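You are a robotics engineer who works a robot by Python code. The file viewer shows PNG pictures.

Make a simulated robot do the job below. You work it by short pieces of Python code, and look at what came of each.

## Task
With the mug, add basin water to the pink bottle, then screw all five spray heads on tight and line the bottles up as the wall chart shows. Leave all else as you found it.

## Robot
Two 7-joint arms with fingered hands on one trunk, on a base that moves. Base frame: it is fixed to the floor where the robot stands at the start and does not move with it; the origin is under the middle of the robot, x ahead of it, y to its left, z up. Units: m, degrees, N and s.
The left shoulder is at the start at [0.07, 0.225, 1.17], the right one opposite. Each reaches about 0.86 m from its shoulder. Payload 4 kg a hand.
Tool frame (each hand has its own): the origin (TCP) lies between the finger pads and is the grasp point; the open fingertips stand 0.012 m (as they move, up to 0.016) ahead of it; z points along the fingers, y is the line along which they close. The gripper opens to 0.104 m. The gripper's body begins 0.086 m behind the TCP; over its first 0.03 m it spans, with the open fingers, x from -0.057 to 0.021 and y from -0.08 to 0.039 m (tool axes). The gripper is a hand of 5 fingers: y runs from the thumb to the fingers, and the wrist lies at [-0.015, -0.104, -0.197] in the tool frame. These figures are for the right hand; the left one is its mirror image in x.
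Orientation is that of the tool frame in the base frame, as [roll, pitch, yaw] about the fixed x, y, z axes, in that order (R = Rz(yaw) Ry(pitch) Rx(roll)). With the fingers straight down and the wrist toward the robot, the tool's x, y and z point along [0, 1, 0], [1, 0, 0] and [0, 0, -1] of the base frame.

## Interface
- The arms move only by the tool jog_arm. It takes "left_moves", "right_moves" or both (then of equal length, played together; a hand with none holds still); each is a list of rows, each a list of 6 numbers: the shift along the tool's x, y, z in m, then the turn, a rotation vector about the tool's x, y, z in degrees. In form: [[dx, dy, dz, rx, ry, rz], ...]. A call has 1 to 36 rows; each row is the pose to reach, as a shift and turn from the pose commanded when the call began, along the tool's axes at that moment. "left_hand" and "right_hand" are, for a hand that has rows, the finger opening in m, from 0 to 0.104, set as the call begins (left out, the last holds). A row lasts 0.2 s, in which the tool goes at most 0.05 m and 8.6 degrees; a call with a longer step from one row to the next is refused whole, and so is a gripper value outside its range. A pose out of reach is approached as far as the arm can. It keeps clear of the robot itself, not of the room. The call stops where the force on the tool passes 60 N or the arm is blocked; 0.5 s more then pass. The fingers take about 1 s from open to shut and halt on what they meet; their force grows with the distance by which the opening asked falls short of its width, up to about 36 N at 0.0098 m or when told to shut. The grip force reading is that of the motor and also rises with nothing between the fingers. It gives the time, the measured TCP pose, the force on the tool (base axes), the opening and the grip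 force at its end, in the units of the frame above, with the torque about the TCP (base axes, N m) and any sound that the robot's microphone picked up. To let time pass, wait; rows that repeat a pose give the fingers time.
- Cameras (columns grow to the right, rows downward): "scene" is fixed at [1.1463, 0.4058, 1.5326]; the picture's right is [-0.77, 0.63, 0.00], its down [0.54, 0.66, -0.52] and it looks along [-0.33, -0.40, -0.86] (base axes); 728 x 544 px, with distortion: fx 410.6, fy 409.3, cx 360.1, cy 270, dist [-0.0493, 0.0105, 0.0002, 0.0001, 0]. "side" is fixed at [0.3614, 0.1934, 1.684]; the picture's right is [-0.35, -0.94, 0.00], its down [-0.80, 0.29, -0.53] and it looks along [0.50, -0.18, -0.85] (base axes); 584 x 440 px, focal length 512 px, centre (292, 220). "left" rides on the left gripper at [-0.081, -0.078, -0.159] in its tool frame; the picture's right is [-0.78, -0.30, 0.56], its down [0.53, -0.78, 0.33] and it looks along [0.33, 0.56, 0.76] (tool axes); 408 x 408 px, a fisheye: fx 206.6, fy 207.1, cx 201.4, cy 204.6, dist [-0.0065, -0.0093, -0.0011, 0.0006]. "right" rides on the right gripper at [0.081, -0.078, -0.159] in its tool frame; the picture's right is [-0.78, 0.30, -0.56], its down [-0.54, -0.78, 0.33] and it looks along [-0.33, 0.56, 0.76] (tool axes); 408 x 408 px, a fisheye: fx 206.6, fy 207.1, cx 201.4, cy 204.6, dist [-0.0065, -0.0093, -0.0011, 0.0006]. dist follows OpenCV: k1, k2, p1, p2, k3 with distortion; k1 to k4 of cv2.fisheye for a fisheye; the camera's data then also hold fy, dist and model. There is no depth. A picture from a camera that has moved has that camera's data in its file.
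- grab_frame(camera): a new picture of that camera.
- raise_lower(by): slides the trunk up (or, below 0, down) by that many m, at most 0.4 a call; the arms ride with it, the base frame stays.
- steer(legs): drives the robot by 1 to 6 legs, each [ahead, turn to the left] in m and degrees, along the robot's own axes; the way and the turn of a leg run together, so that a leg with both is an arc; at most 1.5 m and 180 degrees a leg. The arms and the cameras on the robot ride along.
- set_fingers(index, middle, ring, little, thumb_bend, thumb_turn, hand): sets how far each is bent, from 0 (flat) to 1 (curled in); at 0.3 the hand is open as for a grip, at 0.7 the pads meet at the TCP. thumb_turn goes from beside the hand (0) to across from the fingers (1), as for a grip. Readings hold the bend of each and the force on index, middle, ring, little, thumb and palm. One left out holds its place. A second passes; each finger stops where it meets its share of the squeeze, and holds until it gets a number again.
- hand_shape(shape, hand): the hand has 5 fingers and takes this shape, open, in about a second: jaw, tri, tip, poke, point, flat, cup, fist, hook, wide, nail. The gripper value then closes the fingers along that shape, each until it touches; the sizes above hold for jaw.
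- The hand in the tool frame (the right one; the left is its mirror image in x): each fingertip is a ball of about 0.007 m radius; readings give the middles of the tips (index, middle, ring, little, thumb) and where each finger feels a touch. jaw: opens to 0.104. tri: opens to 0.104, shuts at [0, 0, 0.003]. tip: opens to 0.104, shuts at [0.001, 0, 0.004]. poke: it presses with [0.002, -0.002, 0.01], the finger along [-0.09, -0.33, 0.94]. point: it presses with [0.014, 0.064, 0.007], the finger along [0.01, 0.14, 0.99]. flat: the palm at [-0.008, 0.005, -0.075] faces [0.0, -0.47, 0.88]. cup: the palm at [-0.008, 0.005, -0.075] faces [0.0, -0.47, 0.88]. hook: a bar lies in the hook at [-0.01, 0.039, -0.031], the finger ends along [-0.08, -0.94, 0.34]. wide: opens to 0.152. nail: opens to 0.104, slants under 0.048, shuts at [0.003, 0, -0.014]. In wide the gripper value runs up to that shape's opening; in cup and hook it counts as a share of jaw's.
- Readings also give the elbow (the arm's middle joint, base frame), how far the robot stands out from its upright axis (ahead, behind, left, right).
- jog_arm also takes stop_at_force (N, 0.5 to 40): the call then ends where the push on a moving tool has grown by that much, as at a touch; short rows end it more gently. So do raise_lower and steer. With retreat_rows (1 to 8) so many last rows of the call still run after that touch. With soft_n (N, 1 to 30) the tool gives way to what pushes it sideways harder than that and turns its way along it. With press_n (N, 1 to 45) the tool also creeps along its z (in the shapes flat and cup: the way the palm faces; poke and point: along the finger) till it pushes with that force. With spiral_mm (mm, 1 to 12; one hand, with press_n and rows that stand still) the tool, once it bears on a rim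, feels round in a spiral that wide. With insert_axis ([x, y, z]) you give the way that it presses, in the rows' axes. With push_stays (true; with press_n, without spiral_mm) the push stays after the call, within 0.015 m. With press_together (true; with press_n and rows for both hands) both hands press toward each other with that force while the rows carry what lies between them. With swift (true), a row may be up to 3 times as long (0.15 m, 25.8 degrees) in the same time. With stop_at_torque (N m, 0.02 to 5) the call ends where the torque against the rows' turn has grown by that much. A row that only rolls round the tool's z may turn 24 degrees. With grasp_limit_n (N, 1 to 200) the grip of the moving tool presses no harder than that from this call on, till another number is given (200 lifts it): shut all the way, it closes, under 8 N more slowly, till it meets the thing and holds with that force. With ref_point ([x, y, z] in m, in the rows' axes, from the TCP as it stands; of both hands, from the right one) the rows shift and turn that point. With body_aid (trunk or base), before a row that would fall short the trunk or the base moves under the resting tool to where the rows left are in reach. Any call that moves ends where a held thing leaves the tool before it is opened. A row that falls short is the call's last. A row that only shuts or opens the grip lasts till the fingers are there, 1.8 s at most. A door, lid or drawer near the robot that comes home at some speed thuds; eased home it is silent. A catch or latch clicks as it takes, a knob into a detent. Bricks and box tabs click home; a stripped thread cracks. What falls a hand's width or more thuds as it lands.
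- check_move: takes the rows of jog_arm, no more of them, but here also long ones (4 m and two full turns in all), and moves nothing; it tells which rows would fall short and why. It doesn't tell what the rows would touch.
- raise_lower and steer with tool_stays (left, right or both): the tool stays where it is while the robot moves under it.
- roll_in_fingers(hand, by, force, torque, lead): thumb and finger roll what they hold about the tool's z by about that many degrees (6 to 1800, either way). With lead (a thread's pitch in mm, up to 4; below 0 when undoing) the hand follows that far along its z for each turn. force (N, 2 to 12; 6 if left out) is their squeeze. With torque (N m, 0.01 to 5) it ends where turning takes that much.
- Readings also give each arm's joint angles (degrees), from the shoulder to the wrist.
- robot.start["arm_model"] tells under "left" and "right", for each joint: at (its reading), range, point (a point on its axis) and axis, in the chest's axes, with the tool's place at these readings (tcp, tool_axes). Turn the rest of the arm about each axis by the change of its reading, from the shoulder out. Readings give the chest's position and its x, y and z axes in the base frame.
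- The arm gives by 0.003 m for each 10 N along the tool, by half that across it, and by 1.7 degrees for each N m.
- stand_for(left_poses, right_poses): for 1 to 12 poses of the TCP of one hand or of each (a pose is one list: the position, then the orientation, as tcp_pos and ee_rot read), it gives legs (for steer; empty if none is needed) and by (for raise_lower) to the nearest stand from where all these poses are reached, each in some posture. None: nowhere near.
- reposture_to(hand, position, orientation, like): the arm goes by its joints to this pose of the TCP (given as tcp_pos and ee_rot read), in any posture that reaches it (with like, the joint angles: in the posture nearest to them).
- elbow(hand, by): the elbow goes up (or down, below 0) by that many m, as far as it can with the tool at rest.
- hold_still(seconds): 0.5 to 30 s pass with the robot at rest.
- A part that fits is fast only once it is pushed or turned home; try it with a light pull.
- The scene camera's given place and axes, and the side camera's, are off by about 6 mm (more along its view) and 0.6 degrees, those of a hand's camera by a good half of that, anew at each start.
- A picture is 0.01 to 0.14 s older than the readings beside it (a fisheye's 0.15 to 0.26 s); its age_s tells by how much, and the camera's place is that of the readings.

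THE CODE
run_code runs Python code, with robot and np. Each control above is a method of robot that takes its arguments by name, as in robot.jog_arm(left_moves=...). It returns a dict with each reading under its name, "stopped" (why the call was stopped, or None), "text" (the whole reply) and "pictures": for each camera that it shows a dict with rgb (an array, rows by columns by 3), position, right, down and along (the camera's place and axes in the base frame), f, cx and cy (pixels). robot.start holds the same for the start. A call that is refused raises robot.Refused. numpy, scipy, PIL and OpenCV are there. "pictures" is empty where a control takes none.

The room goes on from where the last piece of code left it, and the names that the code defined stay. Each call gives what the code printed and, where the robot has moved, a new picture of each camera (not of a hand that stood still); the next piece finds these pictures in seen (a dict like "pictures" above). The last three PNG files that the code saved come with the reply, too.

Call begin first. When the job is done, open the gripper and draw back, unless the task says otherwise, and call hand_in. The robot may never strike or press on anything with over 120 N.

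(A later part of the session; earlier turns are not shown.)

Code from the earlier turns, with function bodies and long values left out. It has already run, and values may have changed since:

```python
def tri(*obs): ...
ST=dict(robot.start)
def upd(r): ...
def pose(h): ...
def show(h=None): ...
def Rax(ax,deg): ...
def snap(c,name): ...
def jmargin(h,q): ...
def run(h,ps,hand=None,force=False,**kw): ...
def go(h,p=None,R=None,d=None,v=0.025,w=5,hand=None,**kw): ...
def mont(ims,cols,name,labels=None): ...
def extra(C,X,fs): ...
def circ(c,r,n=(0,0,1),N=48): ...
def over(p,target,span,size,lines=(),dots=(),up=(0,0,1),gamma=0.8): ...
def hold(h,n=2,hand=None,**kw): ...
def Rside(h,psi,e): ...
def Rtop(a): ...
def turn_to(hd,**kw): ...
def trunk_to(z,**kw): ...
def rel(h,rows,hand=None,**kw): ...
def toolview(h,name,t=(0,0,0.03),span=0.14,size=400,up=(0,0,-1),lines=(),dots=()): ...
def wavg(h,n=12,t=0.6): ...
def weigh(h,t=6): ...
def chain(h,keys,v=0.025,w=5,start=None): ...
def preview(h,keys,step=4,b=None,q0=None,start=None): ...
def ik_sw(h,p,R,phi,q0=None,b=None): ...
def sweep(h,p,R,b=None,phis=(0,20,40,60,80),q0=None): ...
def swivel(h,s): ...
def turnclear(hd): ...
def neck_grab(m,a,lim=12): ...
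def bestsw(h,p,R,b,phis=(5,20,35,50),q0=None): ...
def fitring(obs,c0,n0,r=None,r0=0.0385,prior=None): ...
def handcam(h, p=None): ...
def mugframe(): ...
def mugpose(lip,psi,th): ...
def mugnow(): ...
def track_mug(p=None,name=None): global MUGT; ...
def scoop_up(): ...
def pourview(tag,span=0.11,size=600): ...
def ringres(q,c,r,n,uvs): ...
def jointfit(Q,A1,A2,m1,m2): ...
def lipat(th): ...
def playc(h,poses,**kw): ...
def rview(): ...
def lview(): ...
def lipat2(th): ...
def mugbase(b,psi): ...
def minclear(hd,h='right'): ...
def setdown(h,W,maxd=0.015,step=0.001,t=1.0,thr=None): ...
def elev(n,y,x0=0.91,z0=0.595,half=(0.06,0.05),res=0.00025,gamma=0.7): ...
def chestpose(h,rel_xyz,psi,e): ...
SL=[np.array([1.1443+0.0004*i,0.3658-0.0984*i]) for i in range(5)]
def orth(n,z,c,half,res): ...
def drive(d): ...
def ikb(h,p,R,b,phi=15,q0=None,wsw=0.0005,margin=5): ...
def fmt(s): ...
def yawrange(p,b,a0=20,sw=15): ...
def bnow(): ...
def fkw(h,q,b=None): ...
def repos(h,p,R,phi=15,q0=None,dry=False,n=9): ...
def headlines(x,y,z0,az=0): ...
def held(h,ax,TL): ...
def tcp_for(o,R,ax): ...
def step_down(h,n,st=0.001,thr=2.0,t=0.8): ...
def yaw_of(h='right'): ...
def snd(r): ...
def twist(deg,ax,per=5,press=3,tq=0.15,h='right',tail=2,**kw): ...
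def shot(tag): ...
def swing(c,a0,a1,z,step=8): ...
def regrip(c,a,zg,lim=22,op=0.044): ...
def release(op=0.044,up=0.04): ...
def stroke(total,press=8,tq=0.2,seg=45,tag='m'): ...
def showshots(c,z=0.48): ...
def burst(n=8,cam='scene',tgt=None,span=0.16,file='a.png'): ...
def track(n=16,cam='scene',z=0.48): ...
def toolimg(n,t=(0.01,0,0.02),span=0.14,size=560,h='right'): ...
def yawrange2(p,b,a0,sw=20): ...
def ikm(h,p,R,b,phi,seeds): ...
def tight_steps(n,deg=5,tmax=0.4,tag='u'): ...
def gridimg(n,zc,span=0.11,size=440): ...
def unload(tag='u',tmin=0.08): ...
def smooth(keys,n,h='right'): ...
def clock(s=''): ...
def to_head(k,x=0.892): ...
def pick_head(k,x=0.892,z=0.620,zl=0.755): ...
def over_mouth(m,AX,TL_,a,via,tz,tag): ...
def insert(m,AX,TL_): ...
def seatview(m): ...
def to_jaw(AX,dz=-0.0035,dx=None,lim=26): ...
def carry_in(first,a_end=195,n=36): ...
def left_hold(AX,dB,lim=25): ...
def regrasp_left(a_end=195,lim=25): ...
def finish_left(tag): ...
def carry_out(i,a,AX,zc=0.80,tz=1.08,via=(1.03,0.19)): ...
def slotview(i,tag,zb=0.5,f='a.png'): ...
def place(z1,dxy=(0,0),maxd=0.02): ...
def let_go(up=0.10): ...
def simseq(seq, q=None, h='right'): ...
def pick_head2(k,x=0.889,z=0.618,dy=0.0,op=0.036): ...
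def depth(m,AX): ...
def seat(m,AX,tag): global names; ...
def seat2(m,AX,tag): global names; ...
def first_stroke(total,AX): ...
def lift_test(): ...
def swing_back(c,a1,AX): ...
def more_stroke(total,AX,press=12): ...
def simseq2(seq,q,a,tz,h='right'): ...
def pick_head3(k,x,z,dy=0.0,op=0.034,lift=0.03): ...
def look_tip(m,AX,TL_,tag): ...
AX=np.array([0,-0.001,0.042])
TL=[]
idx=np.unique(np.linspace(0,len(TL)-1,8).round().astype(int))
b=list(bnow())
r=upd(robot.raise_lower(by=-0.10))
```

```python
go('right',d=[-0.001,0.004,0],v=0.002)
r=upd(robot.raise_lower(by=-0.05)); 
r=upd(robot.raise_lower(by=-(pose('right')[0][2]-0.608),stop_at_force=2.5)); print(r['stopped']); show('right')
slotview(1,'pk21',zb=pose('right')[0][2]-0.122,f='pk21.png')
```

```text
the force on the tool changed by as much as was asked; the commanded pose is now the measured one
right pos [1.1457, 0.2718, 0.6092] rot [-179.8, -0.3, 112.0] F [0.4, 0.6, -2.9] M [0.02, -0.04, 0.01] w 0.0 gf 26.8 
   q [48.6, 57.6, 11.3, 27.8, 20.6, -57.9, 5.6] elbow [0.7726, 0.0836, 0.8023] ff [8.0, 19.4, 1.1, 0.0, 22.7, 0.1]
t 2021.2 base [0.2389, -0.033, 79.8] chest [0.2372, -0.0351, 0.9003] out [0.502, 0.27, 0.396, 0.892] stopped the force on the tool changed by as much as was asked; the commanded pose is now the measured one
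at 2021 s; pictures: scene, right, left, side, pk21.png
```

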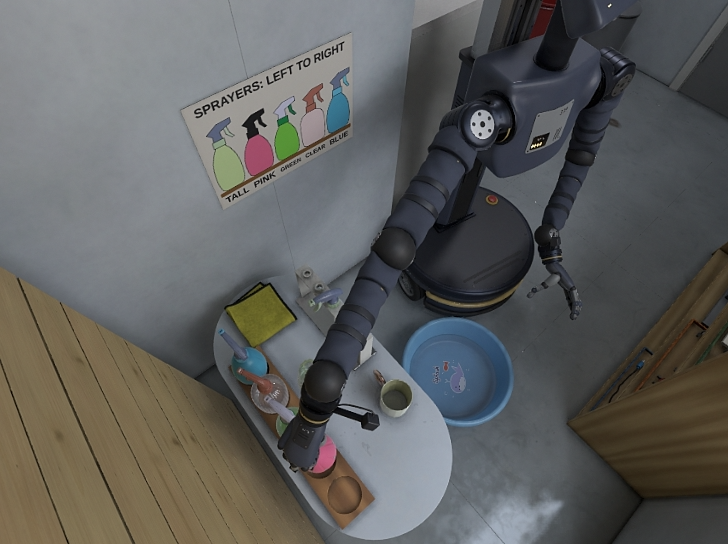

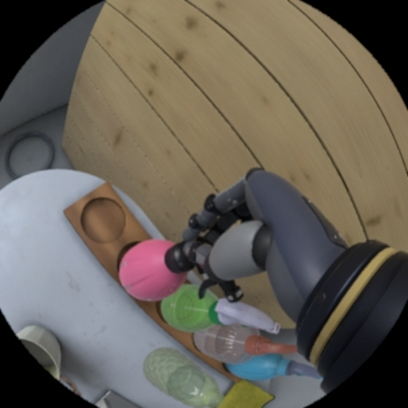

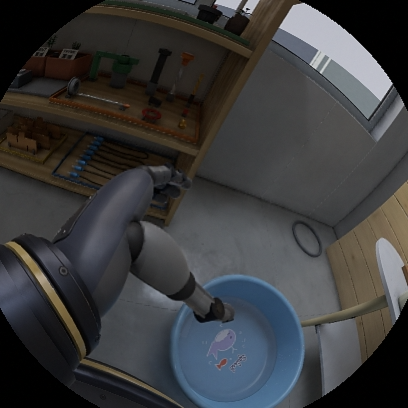

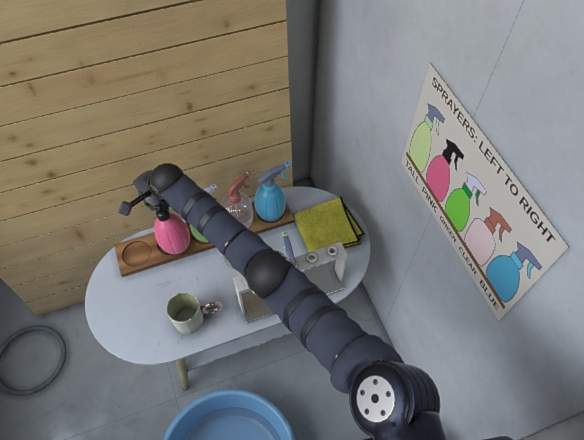

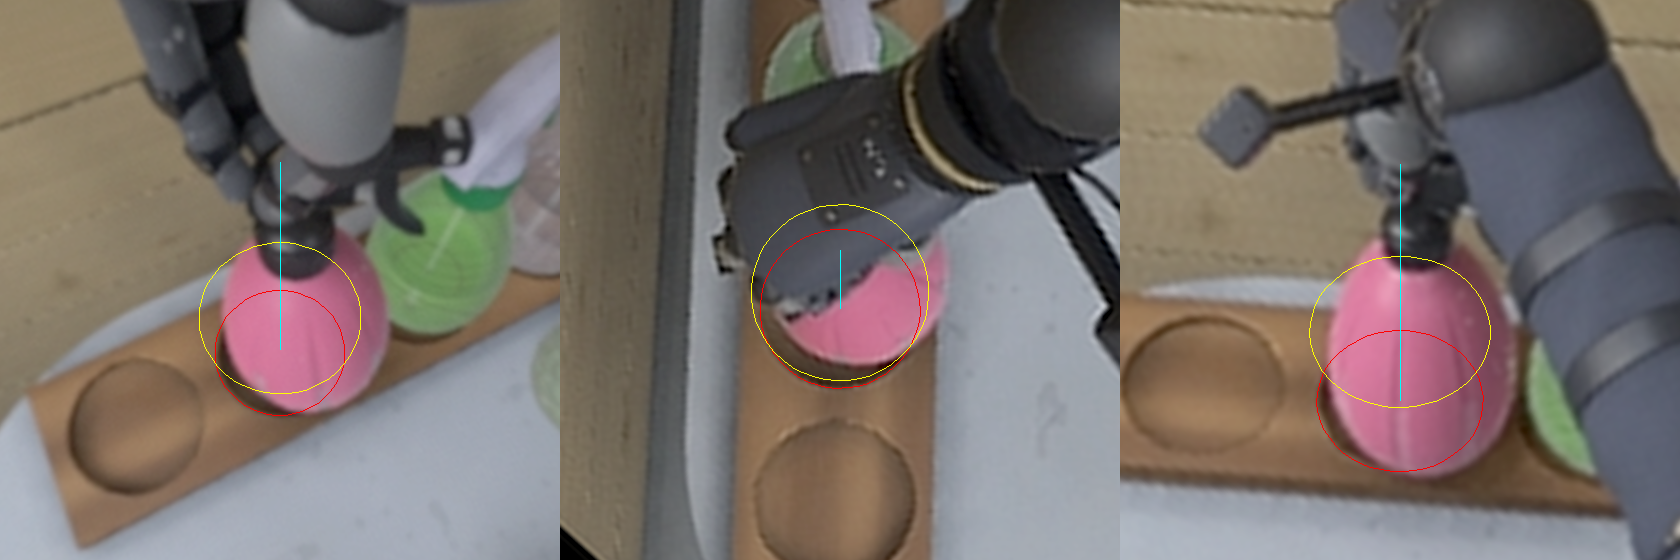

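```python
print(ST['right_touch'],ST.get('right_fingertips'),ST['right_finger forces']); print([k for k in ST if k.startswith('right')])
c1=SL[1]
L=[circ([c1[0],c1[1],0.425],0.041)]
mont([over('pk21',[c1[0],c1[1],0.59],0.14,600)['img'],over('pk21d',[c1[0],c1[1],0.59],0.14,600)['img'],over('pk21s',[c1[0],c1[1],0.59],0.14,600)['img'],
over('pk21',[c1[0],c1[1],0.45],0.16,600,L)['img'],over('pk21d',[c1[0],c1[1],0.45],0.16,600,L)['img'],over('pk21s',[c1[0],c1[1],0.45],0.16,600,L)['img']],3,'pk22.png')
```

```text
[[0.0044, 0.0019, 0.0074], [-0.0111, 0.0072, 0.0052], [-0.0231, -0.0034, -0.0003], None, [-0.0011, -0.0023, 0.0028]] [[0.0088, 0.0027, 0.0018], [-0.0133, 0.0102, 0.0047], [-0.0273, 0.0008, 0.0001], [-0.0417, 0.0022, -0.012], [0.0016, -0.0076, 0.0028]] [8.0, 19.4, 1.1, 0.0, 22.7, 0.1]
['right_tcp_pos', 'right_ee_rot', 'right_force', 'right_moment', 'right_gripper_width', 'right_finger_force', 'right_shape', 'right_bend', 'right_finger forces', 'right_fingertips', 'right_joint angles', 'right_elbow', 'right hand out of reach, approached as far as the arm can', "right joints allow a turn about the tool's z of", 'right_mean force', 'right_touch']
at 2021 s; pictures: pk22.png
```

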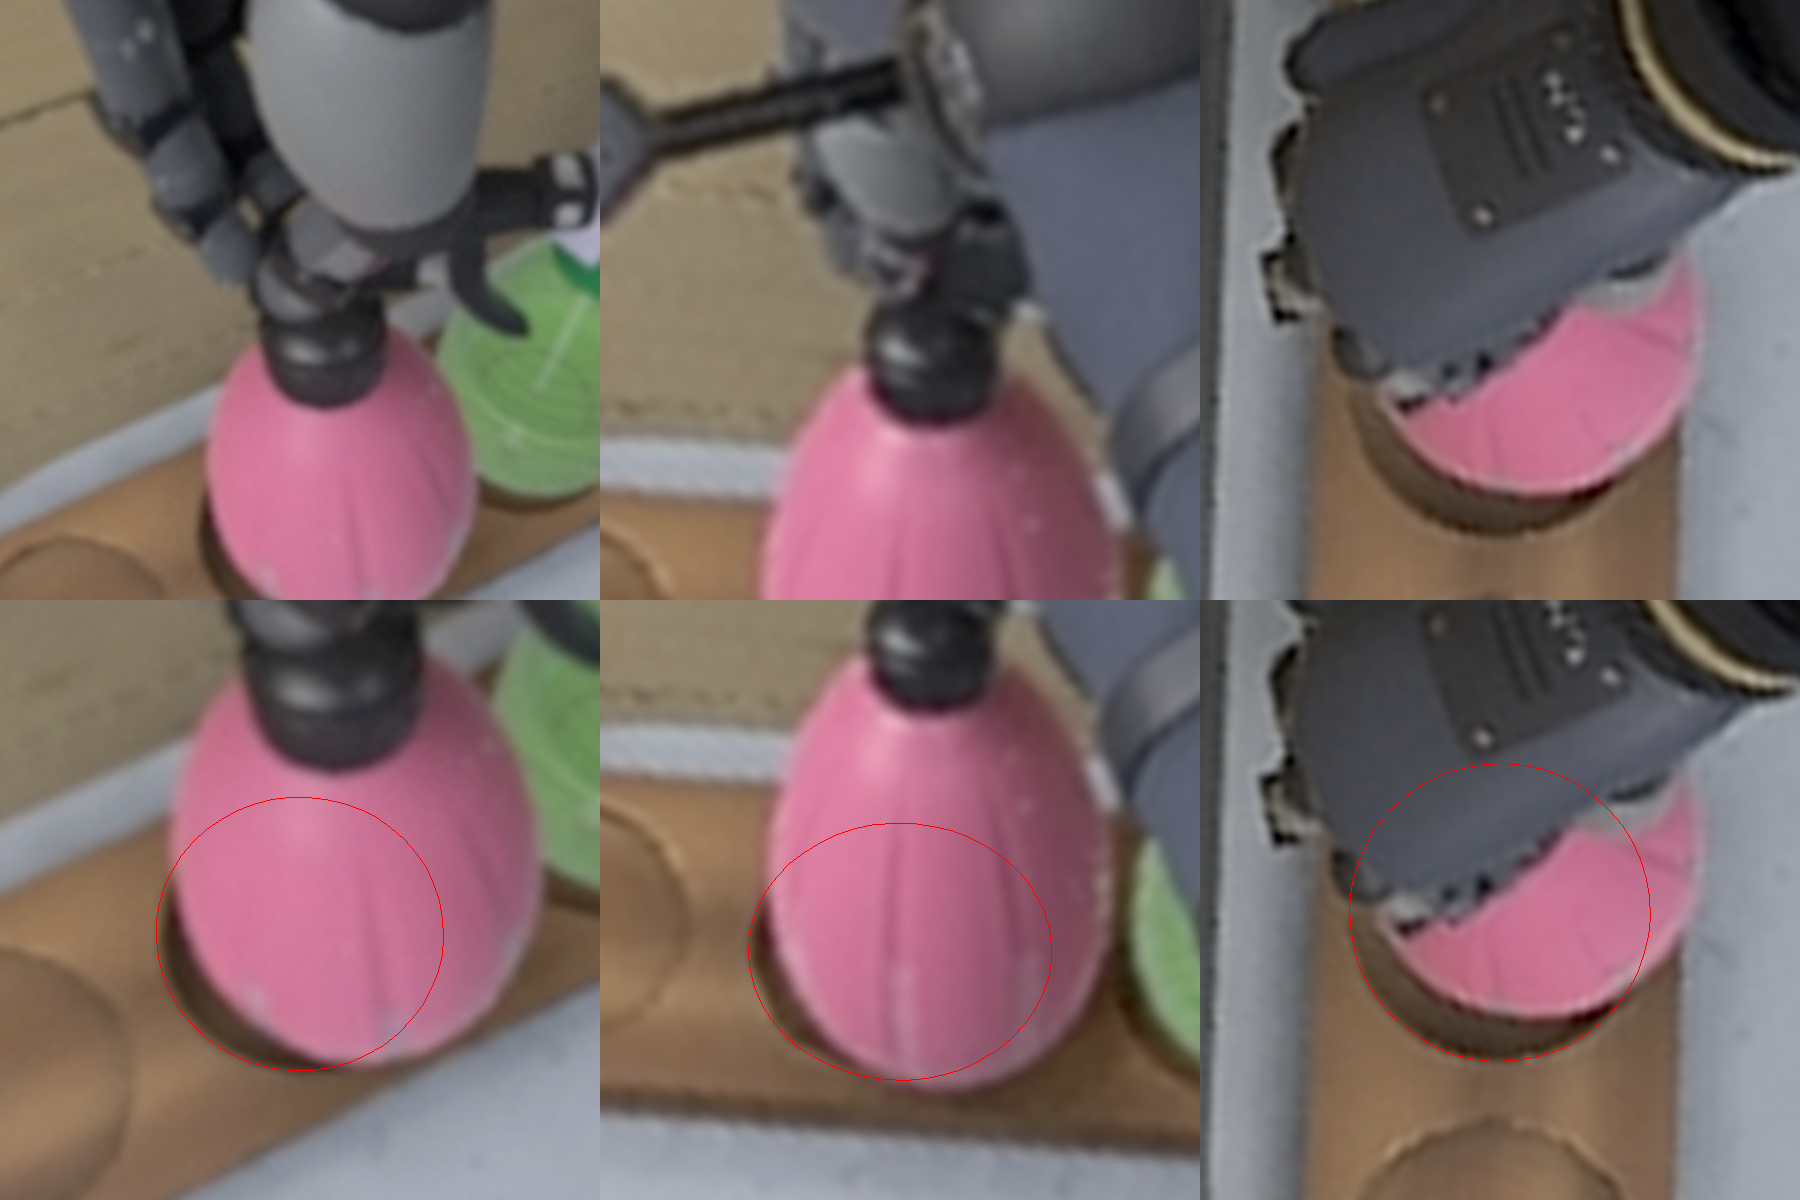

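```python
go('right',d=[0.008,0.008,0.0],v=0.003); print(weigh('right',0.5),ST['right_finger forces'],ST['right_touch']); show('right')
slotview(1,'pk23',zb=pose('right')[0][2]-0.126,f='pk23.png')
```

```text
[-0.38  0.12 -3.3 ] [31.3, 26.6, 4.8, 0.1, 25.5, 0.0] [[0.0012, 0.0005, 0.0044], [-0.0107, 0.0093, 0.0049], [-0.0232, -0.0021, -0.0015], None, [-0.0012, -0.0026, 0.0017]]
right pos [1.1528, 0.2806, 0.6081] rot [-179.9, -0.5, 112.1] F [-0.3, 0.7, -2.9] M [0.13, 0.04, -0.02] w 0.0 gf 26.9 
   q [64.1, 57.3, 5.6, 11.3, 15.9, -50.3, 1.3] elbow [0.7746, 0.1118, 0.8408] ff [31.3, 26.6, 4.8, 0.1, 25.5, 0.0]
t 2026.7 base [0.2389, -0.033, 79.8] chest [0.2373, -0.0351, 0.9003] out [0.511, 0.27, 0.396, 0.899] stopped None
at 2027 s; pictures: scene, right, side, pk23.png
```

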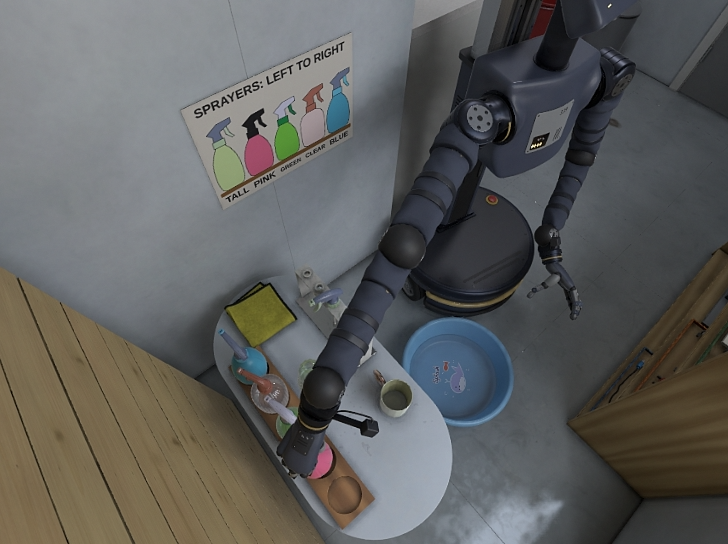

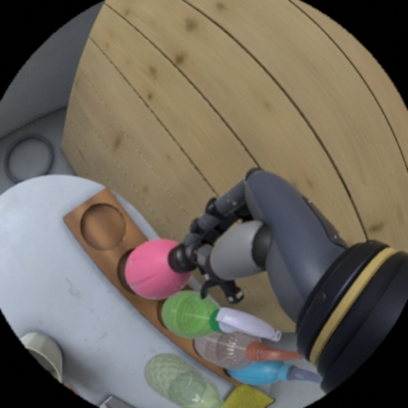

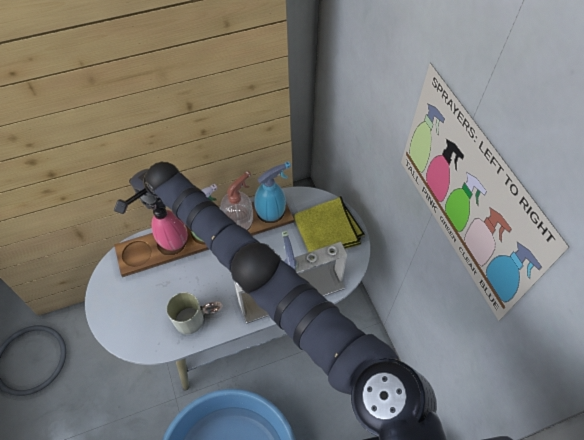

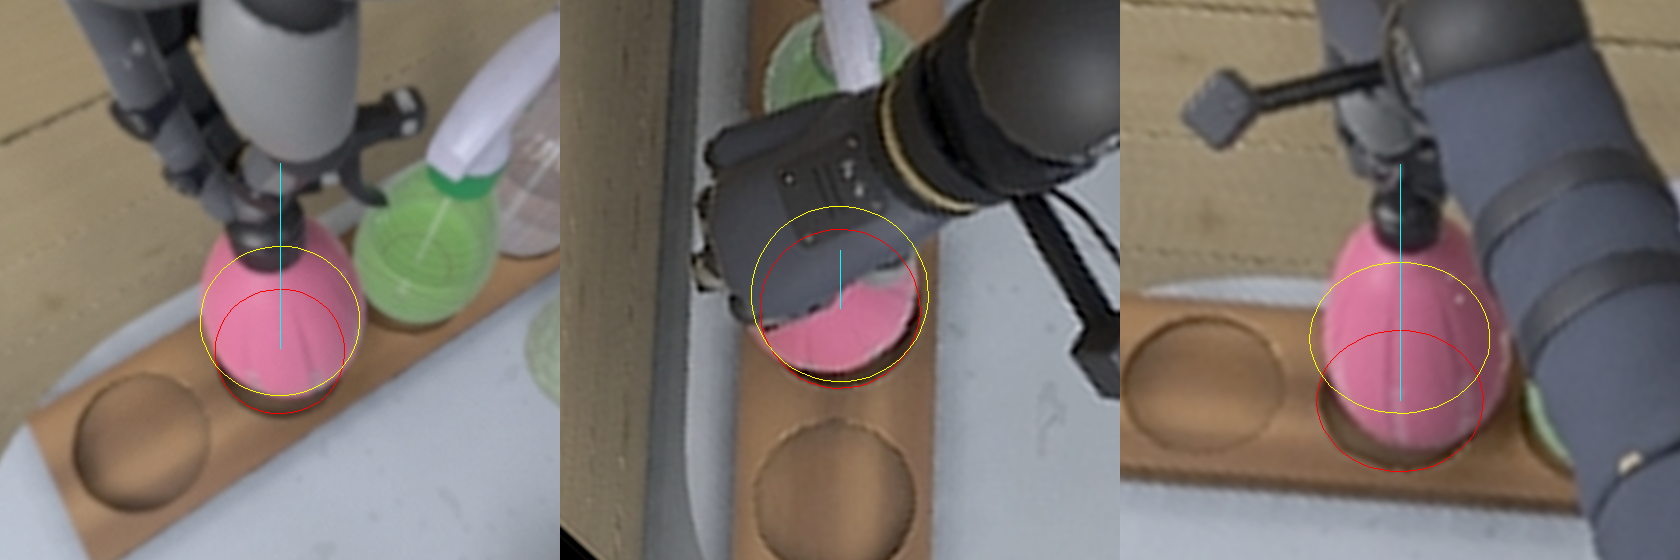

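```python
setdown('right',4,maxd=0.018,step=0.002,thr=-0.8,t=0.5); print(ST['right_finger forces'],ST['right_touch']); show('right')
slotview(1,'pk24',zb=0.476,f='pk24.png')
```

```text
down after 3 [-0.75 -0.49  1.89] [1.1519, 0.2807, 0.6043]
[0.0, 20.9, 0.7, 0.1, 30.3, 0.0] [None, [-0.0108, 0.0064, 0.0048], [-0.0226, -0.0042, -0.0023], None, [0.0001, -0.0041, 0.0014]]
right pos [1.1519, 0.2807, 0.6043] rot [179.9, -0.1, 112.0] F [-0.6, -0.4, 1.8] M [-0.02, -0.02, -0.02] w 0.0 gf 27.3 
   q [65.8, 57.1, 4.9, 8.6, 15.2, -48.5, 0.9] elbow [0.7766, 0.1106, 0.8453] ff [0.0, 20.9, 0.7, 0.1, 30.3, 0.0]
t 2033.6 base [0.2389, -0.033, 79.8] chest [0.2385, -0.0341, 0.8996] out [0.511, 0.27, 0.396, 0.898] stopped None
at 2034 s; pictures: scene, right, side, pk24.png
```

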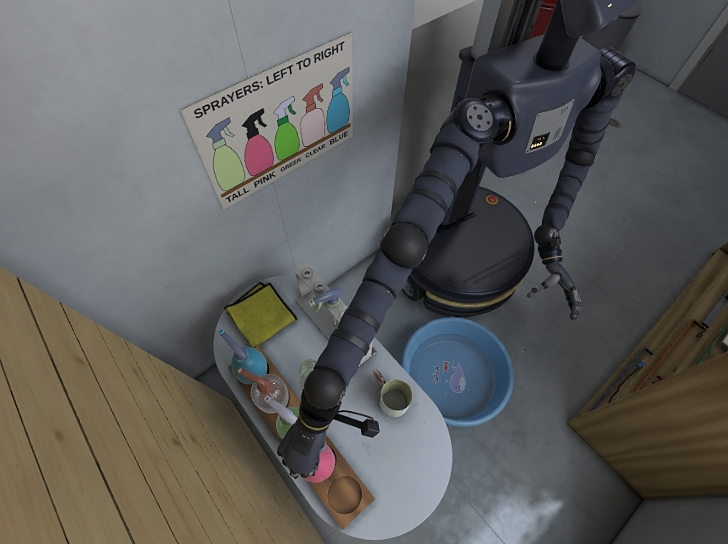

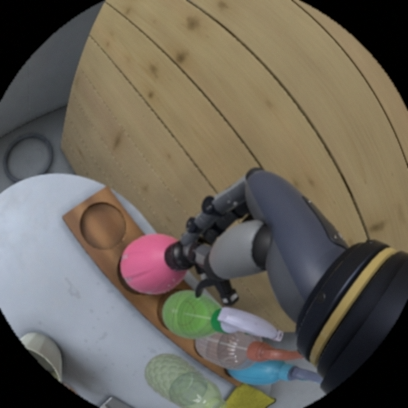

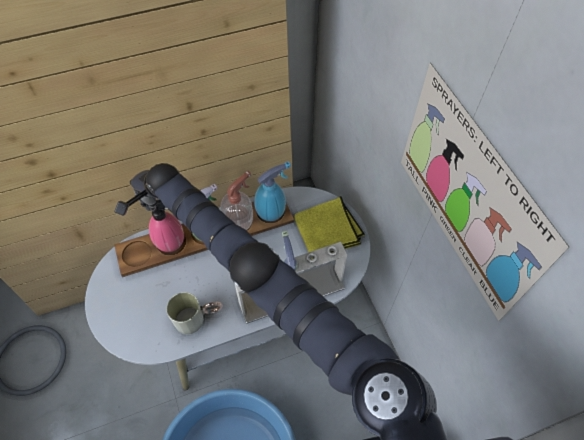

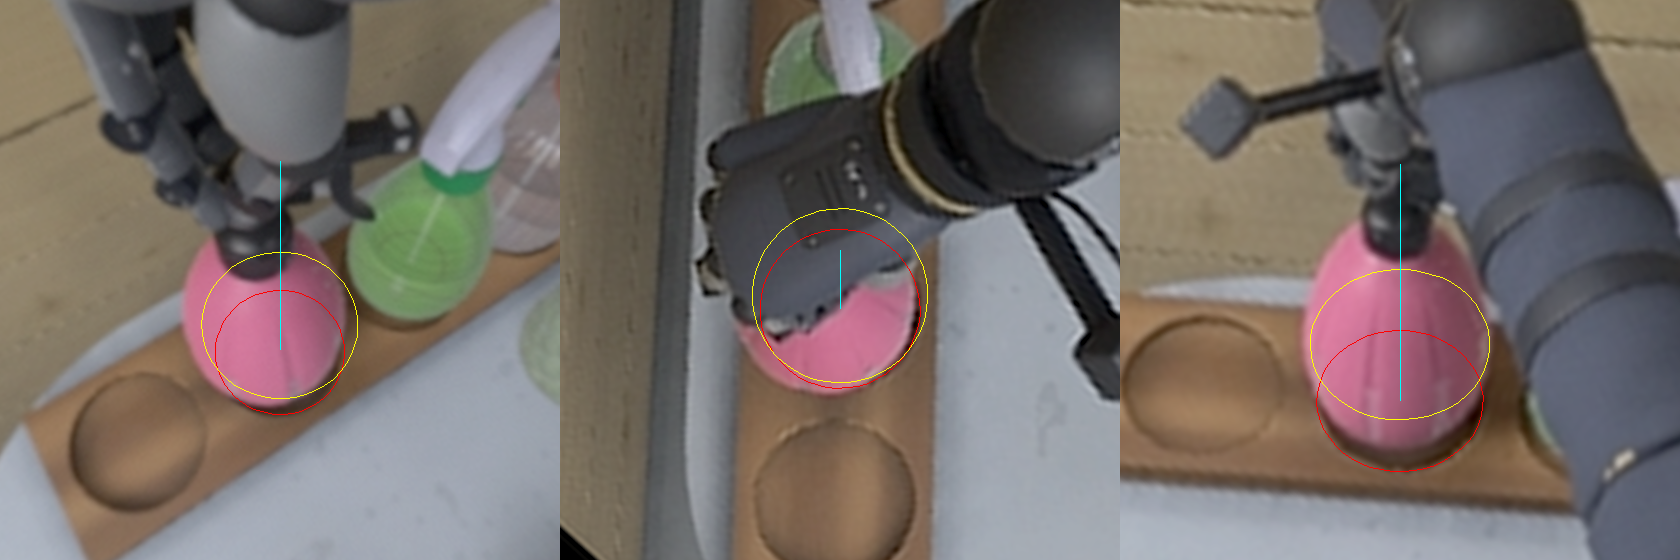

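```python
def ringview(tag,c,zs,rs,zt,span,f):
    L=[circ([c[0],c[1],z],r) for z,r in zip(zs,rs)]
    return [over(n,[c[0],c[1],zt],span,520,L)['img'] for n in(tag,tag+'d',tag+'s')]
A=ringview('pk13',[1.0135,0.3173],[0.5425,0.465,0.411],[0.0148,0.043,0.028],0.5,0.17,'')
A2=ringview('pk12',[1.0145,0.3175],[0.5425,0.465,0.411],[0.0148,0.043,0.028],0.5,0.17,'')
B=ringview('pk24',[1.1515,0.2715],[0.5525,0.475,0.421],[0.0148,0.043,0.028],0.51,0.17,'')
mont(A2+B,3,'pk25.png')
```

```text
at 2034 s; pictures: pk25.png
```

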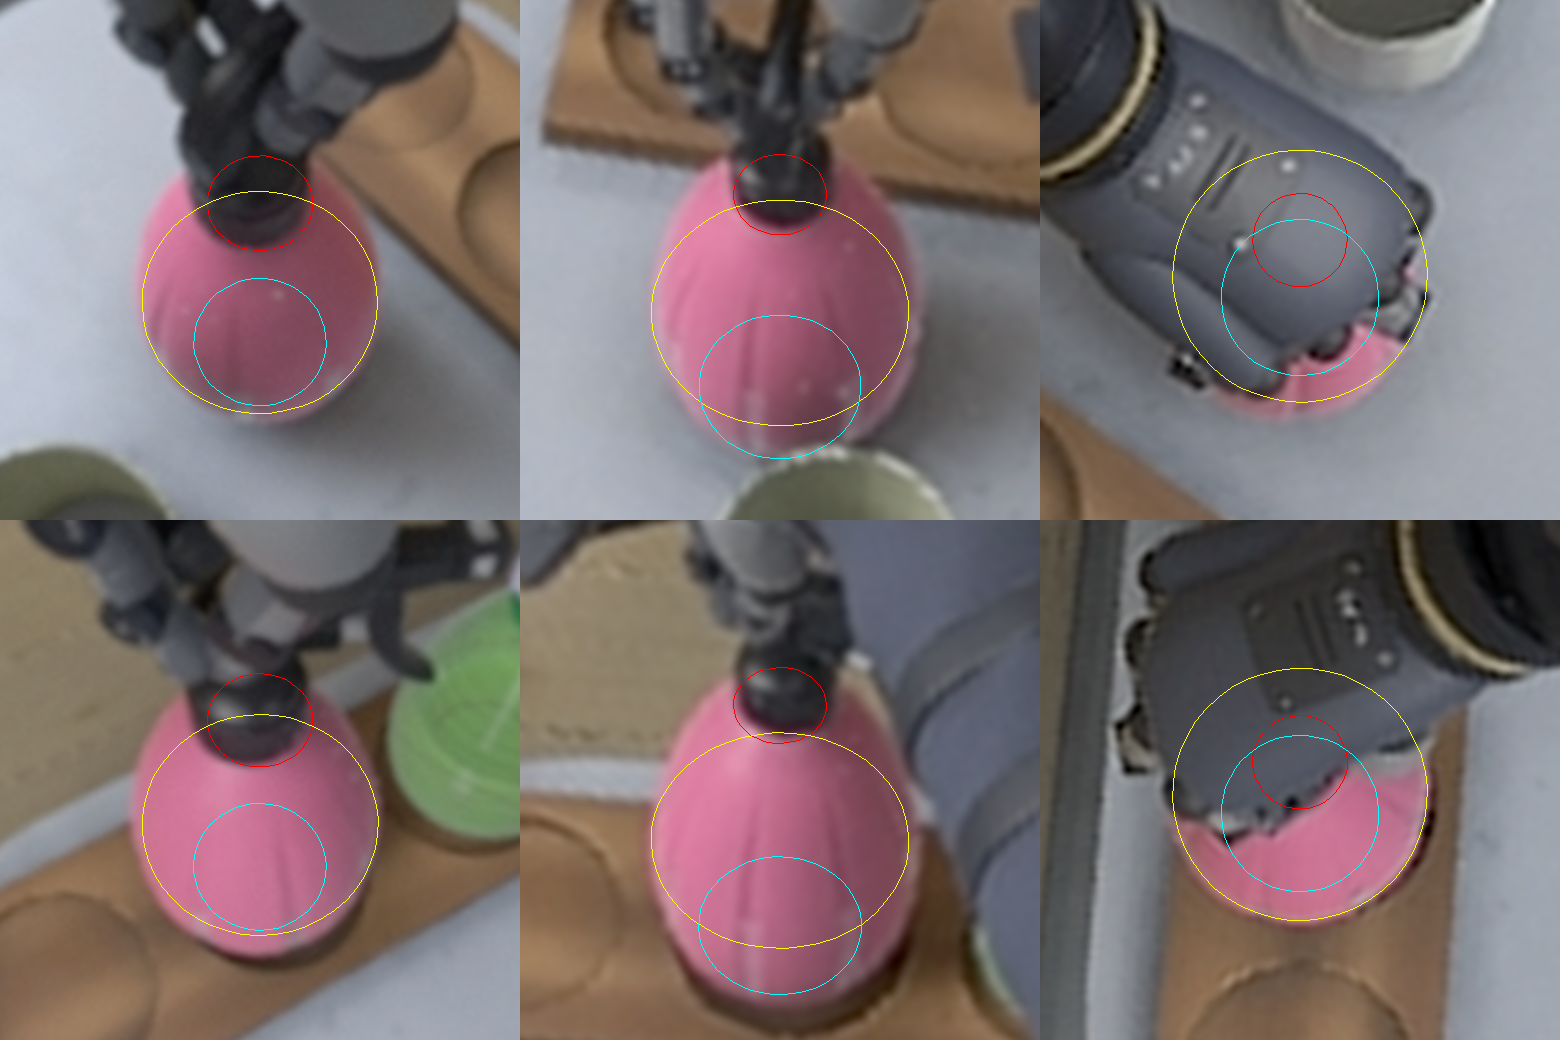

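```python
hold('right',3,0.0,grasp_limit_n=6); hold('right',3,0.015); hold('right',3,0.04); print('free',weigh('right',0.5),ST['right_finger forces'])
r=upd(robot.raise_lower(by=0.06,stop_at_force=2.5)); print(r['stopped'])
go('right',d=[-0.015,-0.005,0.0],v=0.005)
slotview(1,'pk26',zb=0.476,f='pk26.png'); show('right')
```

```text
free [-0.38  0.62 -0.26] [0.0, 0.0, 0.1, 0.1, 0.4, 0.1]
None
right pos [1.138, 0.2757, 0.6668] rot [-179.8, -0.4, 112.1] F [-0.1, 0.1, 0.7] M [-0.01, -0.01, -0.02] w 0.0413 gf 0.1 
   q [45.1, 56.2, 14.7, 31.5, 19.1, -59.2, 6.9] elbow [0.7679, 0.084, 0.85] ff [0.0, 0.0, 0.0, 0.0, 0.0, 0.0]
t 2049.8 base [0.2389, -0.033, 79.8] chest [0.2387, -0.0359, 0.9613] out [0.507, 0.27, 0.395, 0.9] stopped None
at 2050 s; pictures: scene, right, left, side, pk26.png
```

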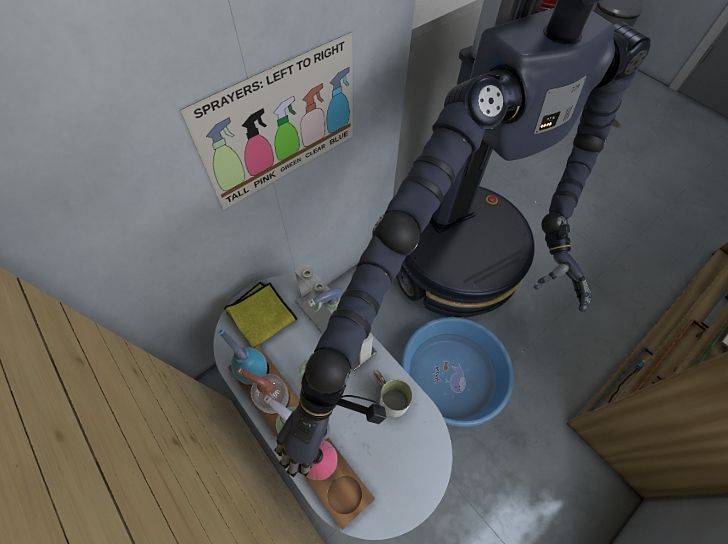

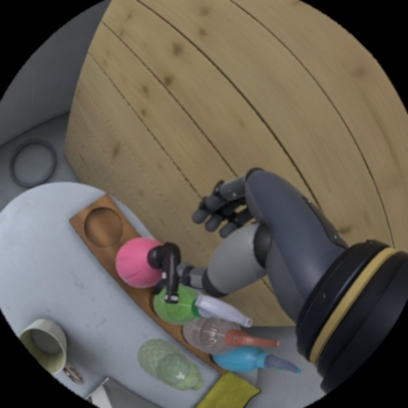

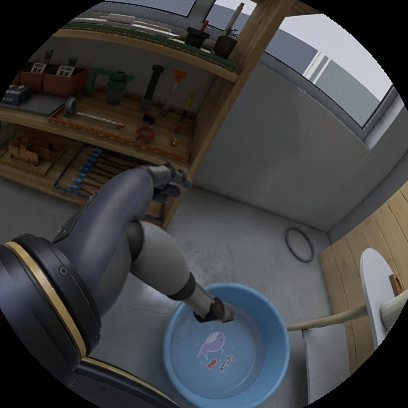

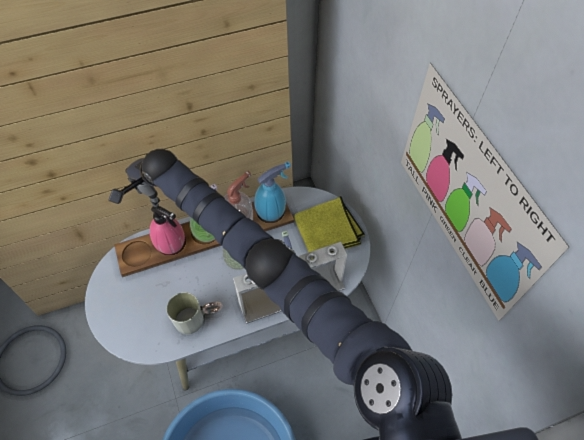

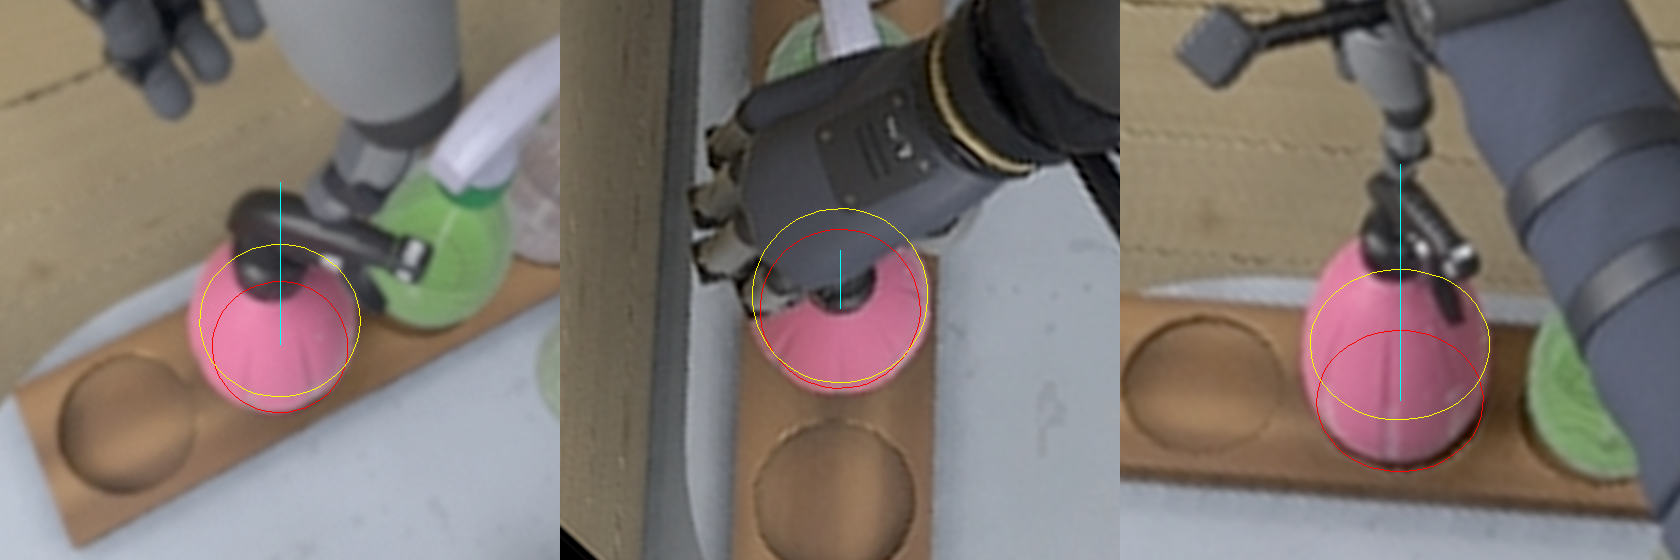

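```python
c1=SL[1]
q1=over('pk26',[c1[0],c1[1],0.53],0.26,560); q2=over('pk26d',[c1[0],c1[1],0.53],0.26,560)
b=list(bnow())
for tz in (0.90,0.85,0.80):
  for a in (-45,-30,-15,0,30,45):
    bb=list(b); bb[-1]=tz
    print(tz,a,fmt(ikb('right',[c1[0],c1[1]+0.003,0.60],Rtop(a),bb,15,q0=[50,50,20,30,0,-60,20])))
```

```text
0.9 -45 err 0.0317 q [70, 49, 10, 8, -32, -70, 82] sw 1 el [0.76, 0.15, 0.85] wall 0.47
0.9 -30 err 0.0159 q [70, 50, 5, 8, -24, -64, 69] sw 7 el [0.76, 0.15, 0.85] wall 0.47
0.9 -15 err 0.0030 q [69, 52, -3, 7, -9, -58, 53] sw 14 el [0.76, 0.14, 0.85] wall 0.46
0.9 0 err 0.0000 q [54, 53, 14, 25, -4, -61, 33] sw 14 el [0.76, 0.11, 0.8] wall 0.43
0.9 30 err 0.0000 q [51, 57, 19, 24, 20, -56, -9] sw 14 el [0.77, 0.09, 0.8] wall 0.41
0.9 45 err 0.0041 q [64, 62, -24, 7, 66, -50, -32] sw 14 el [0.78, 0.09, 0.85] wall 0.41
0.85 -45 err 0.0274 q [78, 51, -28, 7, 0, -75, 82] sw 14 el [0.76, 0.16, 0.82] wall 0.48
0.85 -30 err 0.0115 q [76, 51, -3, 8, -20, -69, 66] sw 10 el [0.76, 0.15, 0.82] wall 0.47
0.85 -15 err 0.0000 q [69, 53, 1, 16, -12, -67, 49] sw 14 el [0.77, 0.14, 0.8] wall 0.46
0.85 0 err 0.0000 q [56, 54, 13, 31, -3, -68, 31] sw 14 el [0.77, 0.11, 0.76] wall 0.43
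0.85 30 err 0.0000 q [52, 58, 18, 30, 19, -63, -7] sw 14 el [0.78, 0.09, 0.76] wall 0.41
0.85 45 err 0.0000 q [69, 62, 4, 11, 33, -58, -31] sw 14 el [0.79, 0.09, 0.81] wall 0.41
0.8 -45 err 0.0257 q [84, 51, -16, 7, -15, -79, 78] sw 13 el [0.76, 0.16, 0.8] wall 0.48
0.8 -30 err 0.0099 q [85, 53, -38, 7, 9, -73, 65] sw 14 el [0.76, 0.15, 0.8] wall 0.47
0.8 -15 err 0.0000 q [73, 54, -2, 20, -11, -73, 46] sw 14 el [0.77, 0.13, 0.76] wall 0.45
0.8 0 err 0.0000 q [61, 56, 9, 33, -2, -74, 29] sw 14 el [0.77, 0.11, 0.73] wall 0.43
0.8 30 err 0.0000 q [58, 60, 13, 32, 19, -69, -6] sw 14 el [0.78, 0.09, 0.73] wall 0.41
0.8 45 err 0.0000 q [71, 63, 2, 17, 32, -65, -28] sw 14 el [0.79, 0.09, 0.77] wall 0.41
at 2050 s; pictures: none, as the robot has not moved
```

```python
def T2(uv1,uv2): return tri((q1,uv1),(q2,uv2))
noz=T2((424,263),(1467-1120,263)); back=T2((236,205),(1374-1120,178)); print(noz,back)
d=noz[0]-back[0]; print(np.degrees(np.arctan2(d[1],d[0])))
o=np.array([1.1447,0.2705,0.5545])
L=headlines(o[0],o[1],o[2],-140)
mont([over(n,o+[0,0,0.04],0.15,600,L)['img'] for n in('pk26','pk26d','pk26s')],3,'pk27.png')
for tz in (0.90,0.86):
  for a,ty,tx in ((-45,0,10),(-45,-8,0),(-45,8,0),(-45,-8,4),(-45,8,4),(-35,-8,0),(-35,8,0),(-35,0,5),(-35,0,-5)):
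    bb=list(b); bb[-1]=tz; R=Rtop(a)@Rax('y',ty)@Rax('x',tx)
    print(tz,a,ty,tx,np.round(R[:,2],2),fmt(ikb('right',[c1[0],c1[1]+0.003,0.60],R,bb,15,q0=[50,50,20,30,0,-60,20])))
```

```text
(array([1.0996, 0.2351, 0.6114]), [0.0014, 0.0014]) (array([1.1575, 0.2799, 0.5919]), [0.0006, 0.0006])
-142.17538059966893
0.9 -45 0 10 [-0.12  0.12 -0.98] err 0.0370 q [71, 51, 14, 8, -26, -71, 77] sw -2 el [0.76, 0.14, 0.85] wall 0.46
0.9 -45 -8 0 [-0.1  -0.1  -0.99] err 0.0492 q [71, 50, -20, 7, -4, -74, 81] sw 14 el [0.75, 0.16, 0.85] wall 0.48
0.9 -45 8 0 [ 0.1   0.1  -0.99] err 0.0144 q [69, 49, 11, 8, -31, -67, 86] sw 1 el [0.76, 0.15, 0.84] wall 0.47
0.9 -45 -8 4 [-0.15 -0.05 -0.99] err 0.0515 q [71, 50, 3, 7, -23, -74, 78] sw 6 el [0.76, 0.15, 0.85] wall 0.47
0.9 -45 8 4 [ 0.05  0.15 -0.99] err 0.0157 q [70, 50, 13, 8, -29, -67, 83] sw 0 el [0.76, 0.15, 0.85] wall 0.47
0.9 -35 -8 0 [-0.08 -0.11 -0.99] err 0.0375 q [70, 50, -8, 7, -15, -70, 71] sw 13 el [0.76, 0.16, 0.85] wall 0.48
0.9 -35 8 0 [ 0.08  0.11 -0.99] err 0.0044 q [69, 50, 3, 8, -20, -63, 77] sw 10 el [0.76, 0.15, 0.84] wall 0.47
0.9 -35 0 5 [-0.07  0.05 -1.  ] err 0.0253 q [70, 51, 10, 8, -25, -67, 70] sw 2 el [0.76, 0.15, 0.85] wall 0.47
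0.9 -35 0 -5 [ 0.07 -0.05 -1.  ] err 0.0172 q [69, 48, 1, 7, -27, -66, 77] sw 10 el [0.75, 0.16, 0.84] wall 0.48
0.86 -45 0 10 [-0.12  0.12 -0.98] err 0.0339 q [77, 52, 11, 8, -27, -74, 75] sw -4 el [0.77, 0.14, 0.83] wall 0.46
0.86 -45 -8 0 [-0.1  -0.1  -0.99] err 0.0456 q [76, 49, 2, 7, -29, -77, 77] sw 3 el [0.76, 0.16, 0.83] wall 0.48
0.86 -45 8 0 [ 0.1   0.1  -0.99] err 0.0105 q [75, 50, 5, 8, -29, -71, 84] sw 3 el [0.76, 0.15, 0.82] wall 0.47
0.86 -45 -8 4 [-0.15 -0.05 -0.99] err 0.0482 q [76, 50, 8, 7, -31, -77, 75] sw -1 el [0.76, 0.15, 0.83] wall 0.47
0.86 -45 8 4 [ 0.05  0.15 -0.99] err 0.0121 q [75, 51, 8, 8, -28, -71, 81] sw 0 el [0.76, 0.15, 0.83] wall 0.47
0.86 -35 -8 0 [-0.08 -0.11 -0.99] err 0.0339 q [76, 50, -13, 7, -14, -73, 69] sw 13 el [0.76, 0.16, 0.83] wall 0.48
0.86 -35 8 0 [ 0.08  0.11 -0.99] err 0.0005 q [75, 52, -15, 7, -6, -67, 75] sw 14 el [0.76, 0.15, 0.83] wall 0.47
0.86 -35 0 5 [-0.07  0.05 -1.  ] err 0.0219 q [76, 52, 3, 8, -22, -71, 68] sw 4 el [0.76, 0.15, 0.83] wall 0.47
0.86 -35 0 -5 [ 0.07 -0.05 -1.  ] err 0.0130 q [75, 50, -13, 7, -16, -70, 75] sw 13 el [0.76, 0.16, 0.82] wall 0.48
at 2050 s; pictures: pk27.png
```

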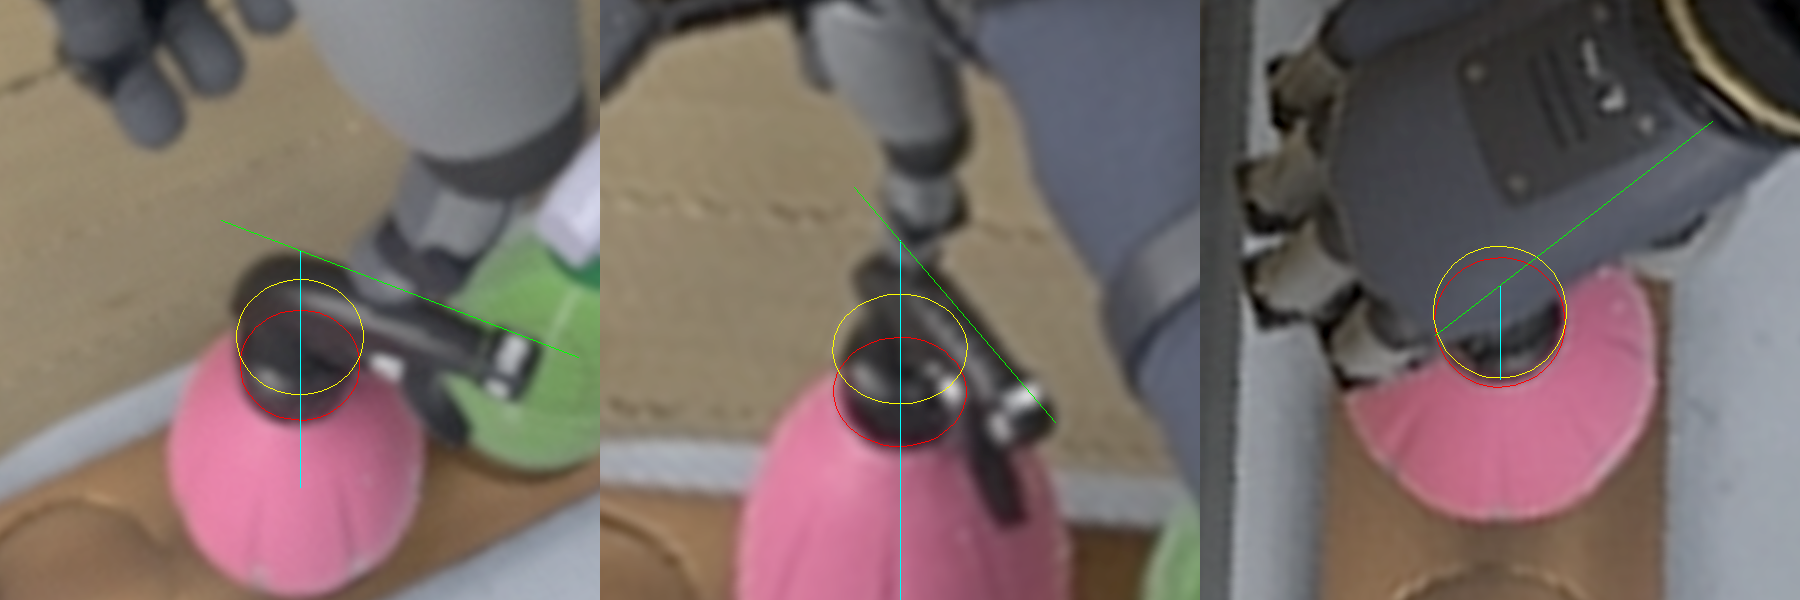

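```python
o=np.array([1.1447,0.2705,0.604])
def gp(a,ty=15,off=0.007,dz=0):
    R=Rtop(a)@Rax('y',ty); az=np.radians(a-90-5)
    return o+off*np.array([np.cos(az),np.sin(az),0])+[0,0,dz],R
for tz in (0.90,0.87):
  for a in (-47,-30,-10,10):
    bb=list(b); bb[-1]=tz; p,R=gp(a)
    print(tz,a,np.round(p,3),fmt(ikb('right',p,R,bb,15,q0=[50,50,20,30,0,-60,20])))
show('left')
```

```text
0.9 -47 [1.139 0.266 0.604] err 0.0000 q [58, 49, 9, 22, -21, -72, 89] sw 14 el [0.75, 0.14, 0.8] wall 0.46
0.9 -30 [1.141 0.265 0.604] err 0.0000 q [43, 49, 22, 39, -12, -70, 69] sw 14 el [0.75, 0.1, 0.76] wall 0.42
0.9 -10 [1.143 0.264 0.604] err 0.0000 q [37, 51, 29, 43, 2, -64, 45] sw 14 el [0.75, 0.08, 0.75] wall 0.40
0.9 10 [1.145 0.264 0.604] err 0.0000 q [37, 55, 30, 36, 20, -59, 17] sw 14 el [0.77, 0.07, 0.77] wall 0.39
0.87 -47 [1.139 0.266 0.604] err 0.0000 q [58, 50, 9, 27, -20, -77, 87] sw 14 el [0.76, 0.13, 0.78] wall 0.45
0.87 -30 [1.141 0.265 0.604] err 0.0000 q [45, 50, 21, 42, -11, -74, 67] sw 14 el [0.75, 0.1, 0.74] wall 0.42
0.87 -10 [1.143 0.264 0.604] err 0.0000 q [38, 52, 28, 46, 2, -68, 44] sw 14 el [0.76, 0.08, 0.73] wall 0.40
0.87 10 [1.145 0.264 0.604] err 0.0000 q [39, 56, 30, 39, 19, -63, 18] sw 14 el [0.77, 0.06, 0.74] wall 0.38
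left pos [0.345, 0.3726, 0.4681] rot [-179.8, 60.1, -160.0] F [-0.3, -0.1, 0.7] M [0.03, -0.03, -0.04] w 0.125 gf 0.1 
   q [0.7, 19.7, -59.8, 93.1, 121.7, 38.8, -26.9] elbow [-0.0616, 0.103, 0.6492] ff [0.0, 0.0, 0.0, 0.0, 0.0, 0.0]
t 2049.8 base [0.2389, -0.033, 79.8] chest [0.2387, -0.0359, 0.9613] out [0.507, 0.27, 0.395, 0.9] stopped None
at 2050 s; pictures: none, as the robot has not moved
```

```python
upd(robot.hand_shape(shape='tri',hand='right'))
run('right',smooth([gp(-10,10,0.007,0.066),gp(-47,15,0.007,0.062)],18),hand=0.04); show('right')
r=upd(robot.raise_lower(by=-0.035,stop_at_force=2)); print(r['stopped'])
snap('right','pk28'); snap('scene','pk28s'); snap('side','pk28d')
p,R=pose('right'); tips=[p+R@np.array(t) for t in ST['right_fingertips']]; print(np.round(tips,3))
L=[[t,t-[0,0,0.027]] for t in tips]
mont([over(n,[o[0],o[1],0.61],0.17,600,L)['img'] for n in('pk28','pk28d','pk28s')],3,'pk28.png')
```

```text
right pos [1.1381, 0.2665, 0.665] rot [179.9, -14.9, 42.8] F [0.5, 0.8, 0.2] M [0.03, 0.0, 0.02] w 0.039 gf 0.0 
   q [58.1, 49.8, 5.8, 22.3, -17.1, -73.0, 90.0] elbow [0.7561, 0.1353, 0.8659] ff [0.0, 0.0, 0.0, 0.1, 0.0, 0.0]
t 2058.5 base [0.2389, -0.033, 79.8] chest [0.2377, -0.0346, 0.9595] out [0.525, 0.27, 0.396, 0.879] stopped None
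None
[[1.162 0.252 0.627]
 [1.151 0.241 0.624]
 [1.105 0.245 0.677]
 [1.096 0.237 0.68 ]
 [1.119 0.287 0.626]]
at 2062 s; pictures: scene, right, left, side, pk28.png
```

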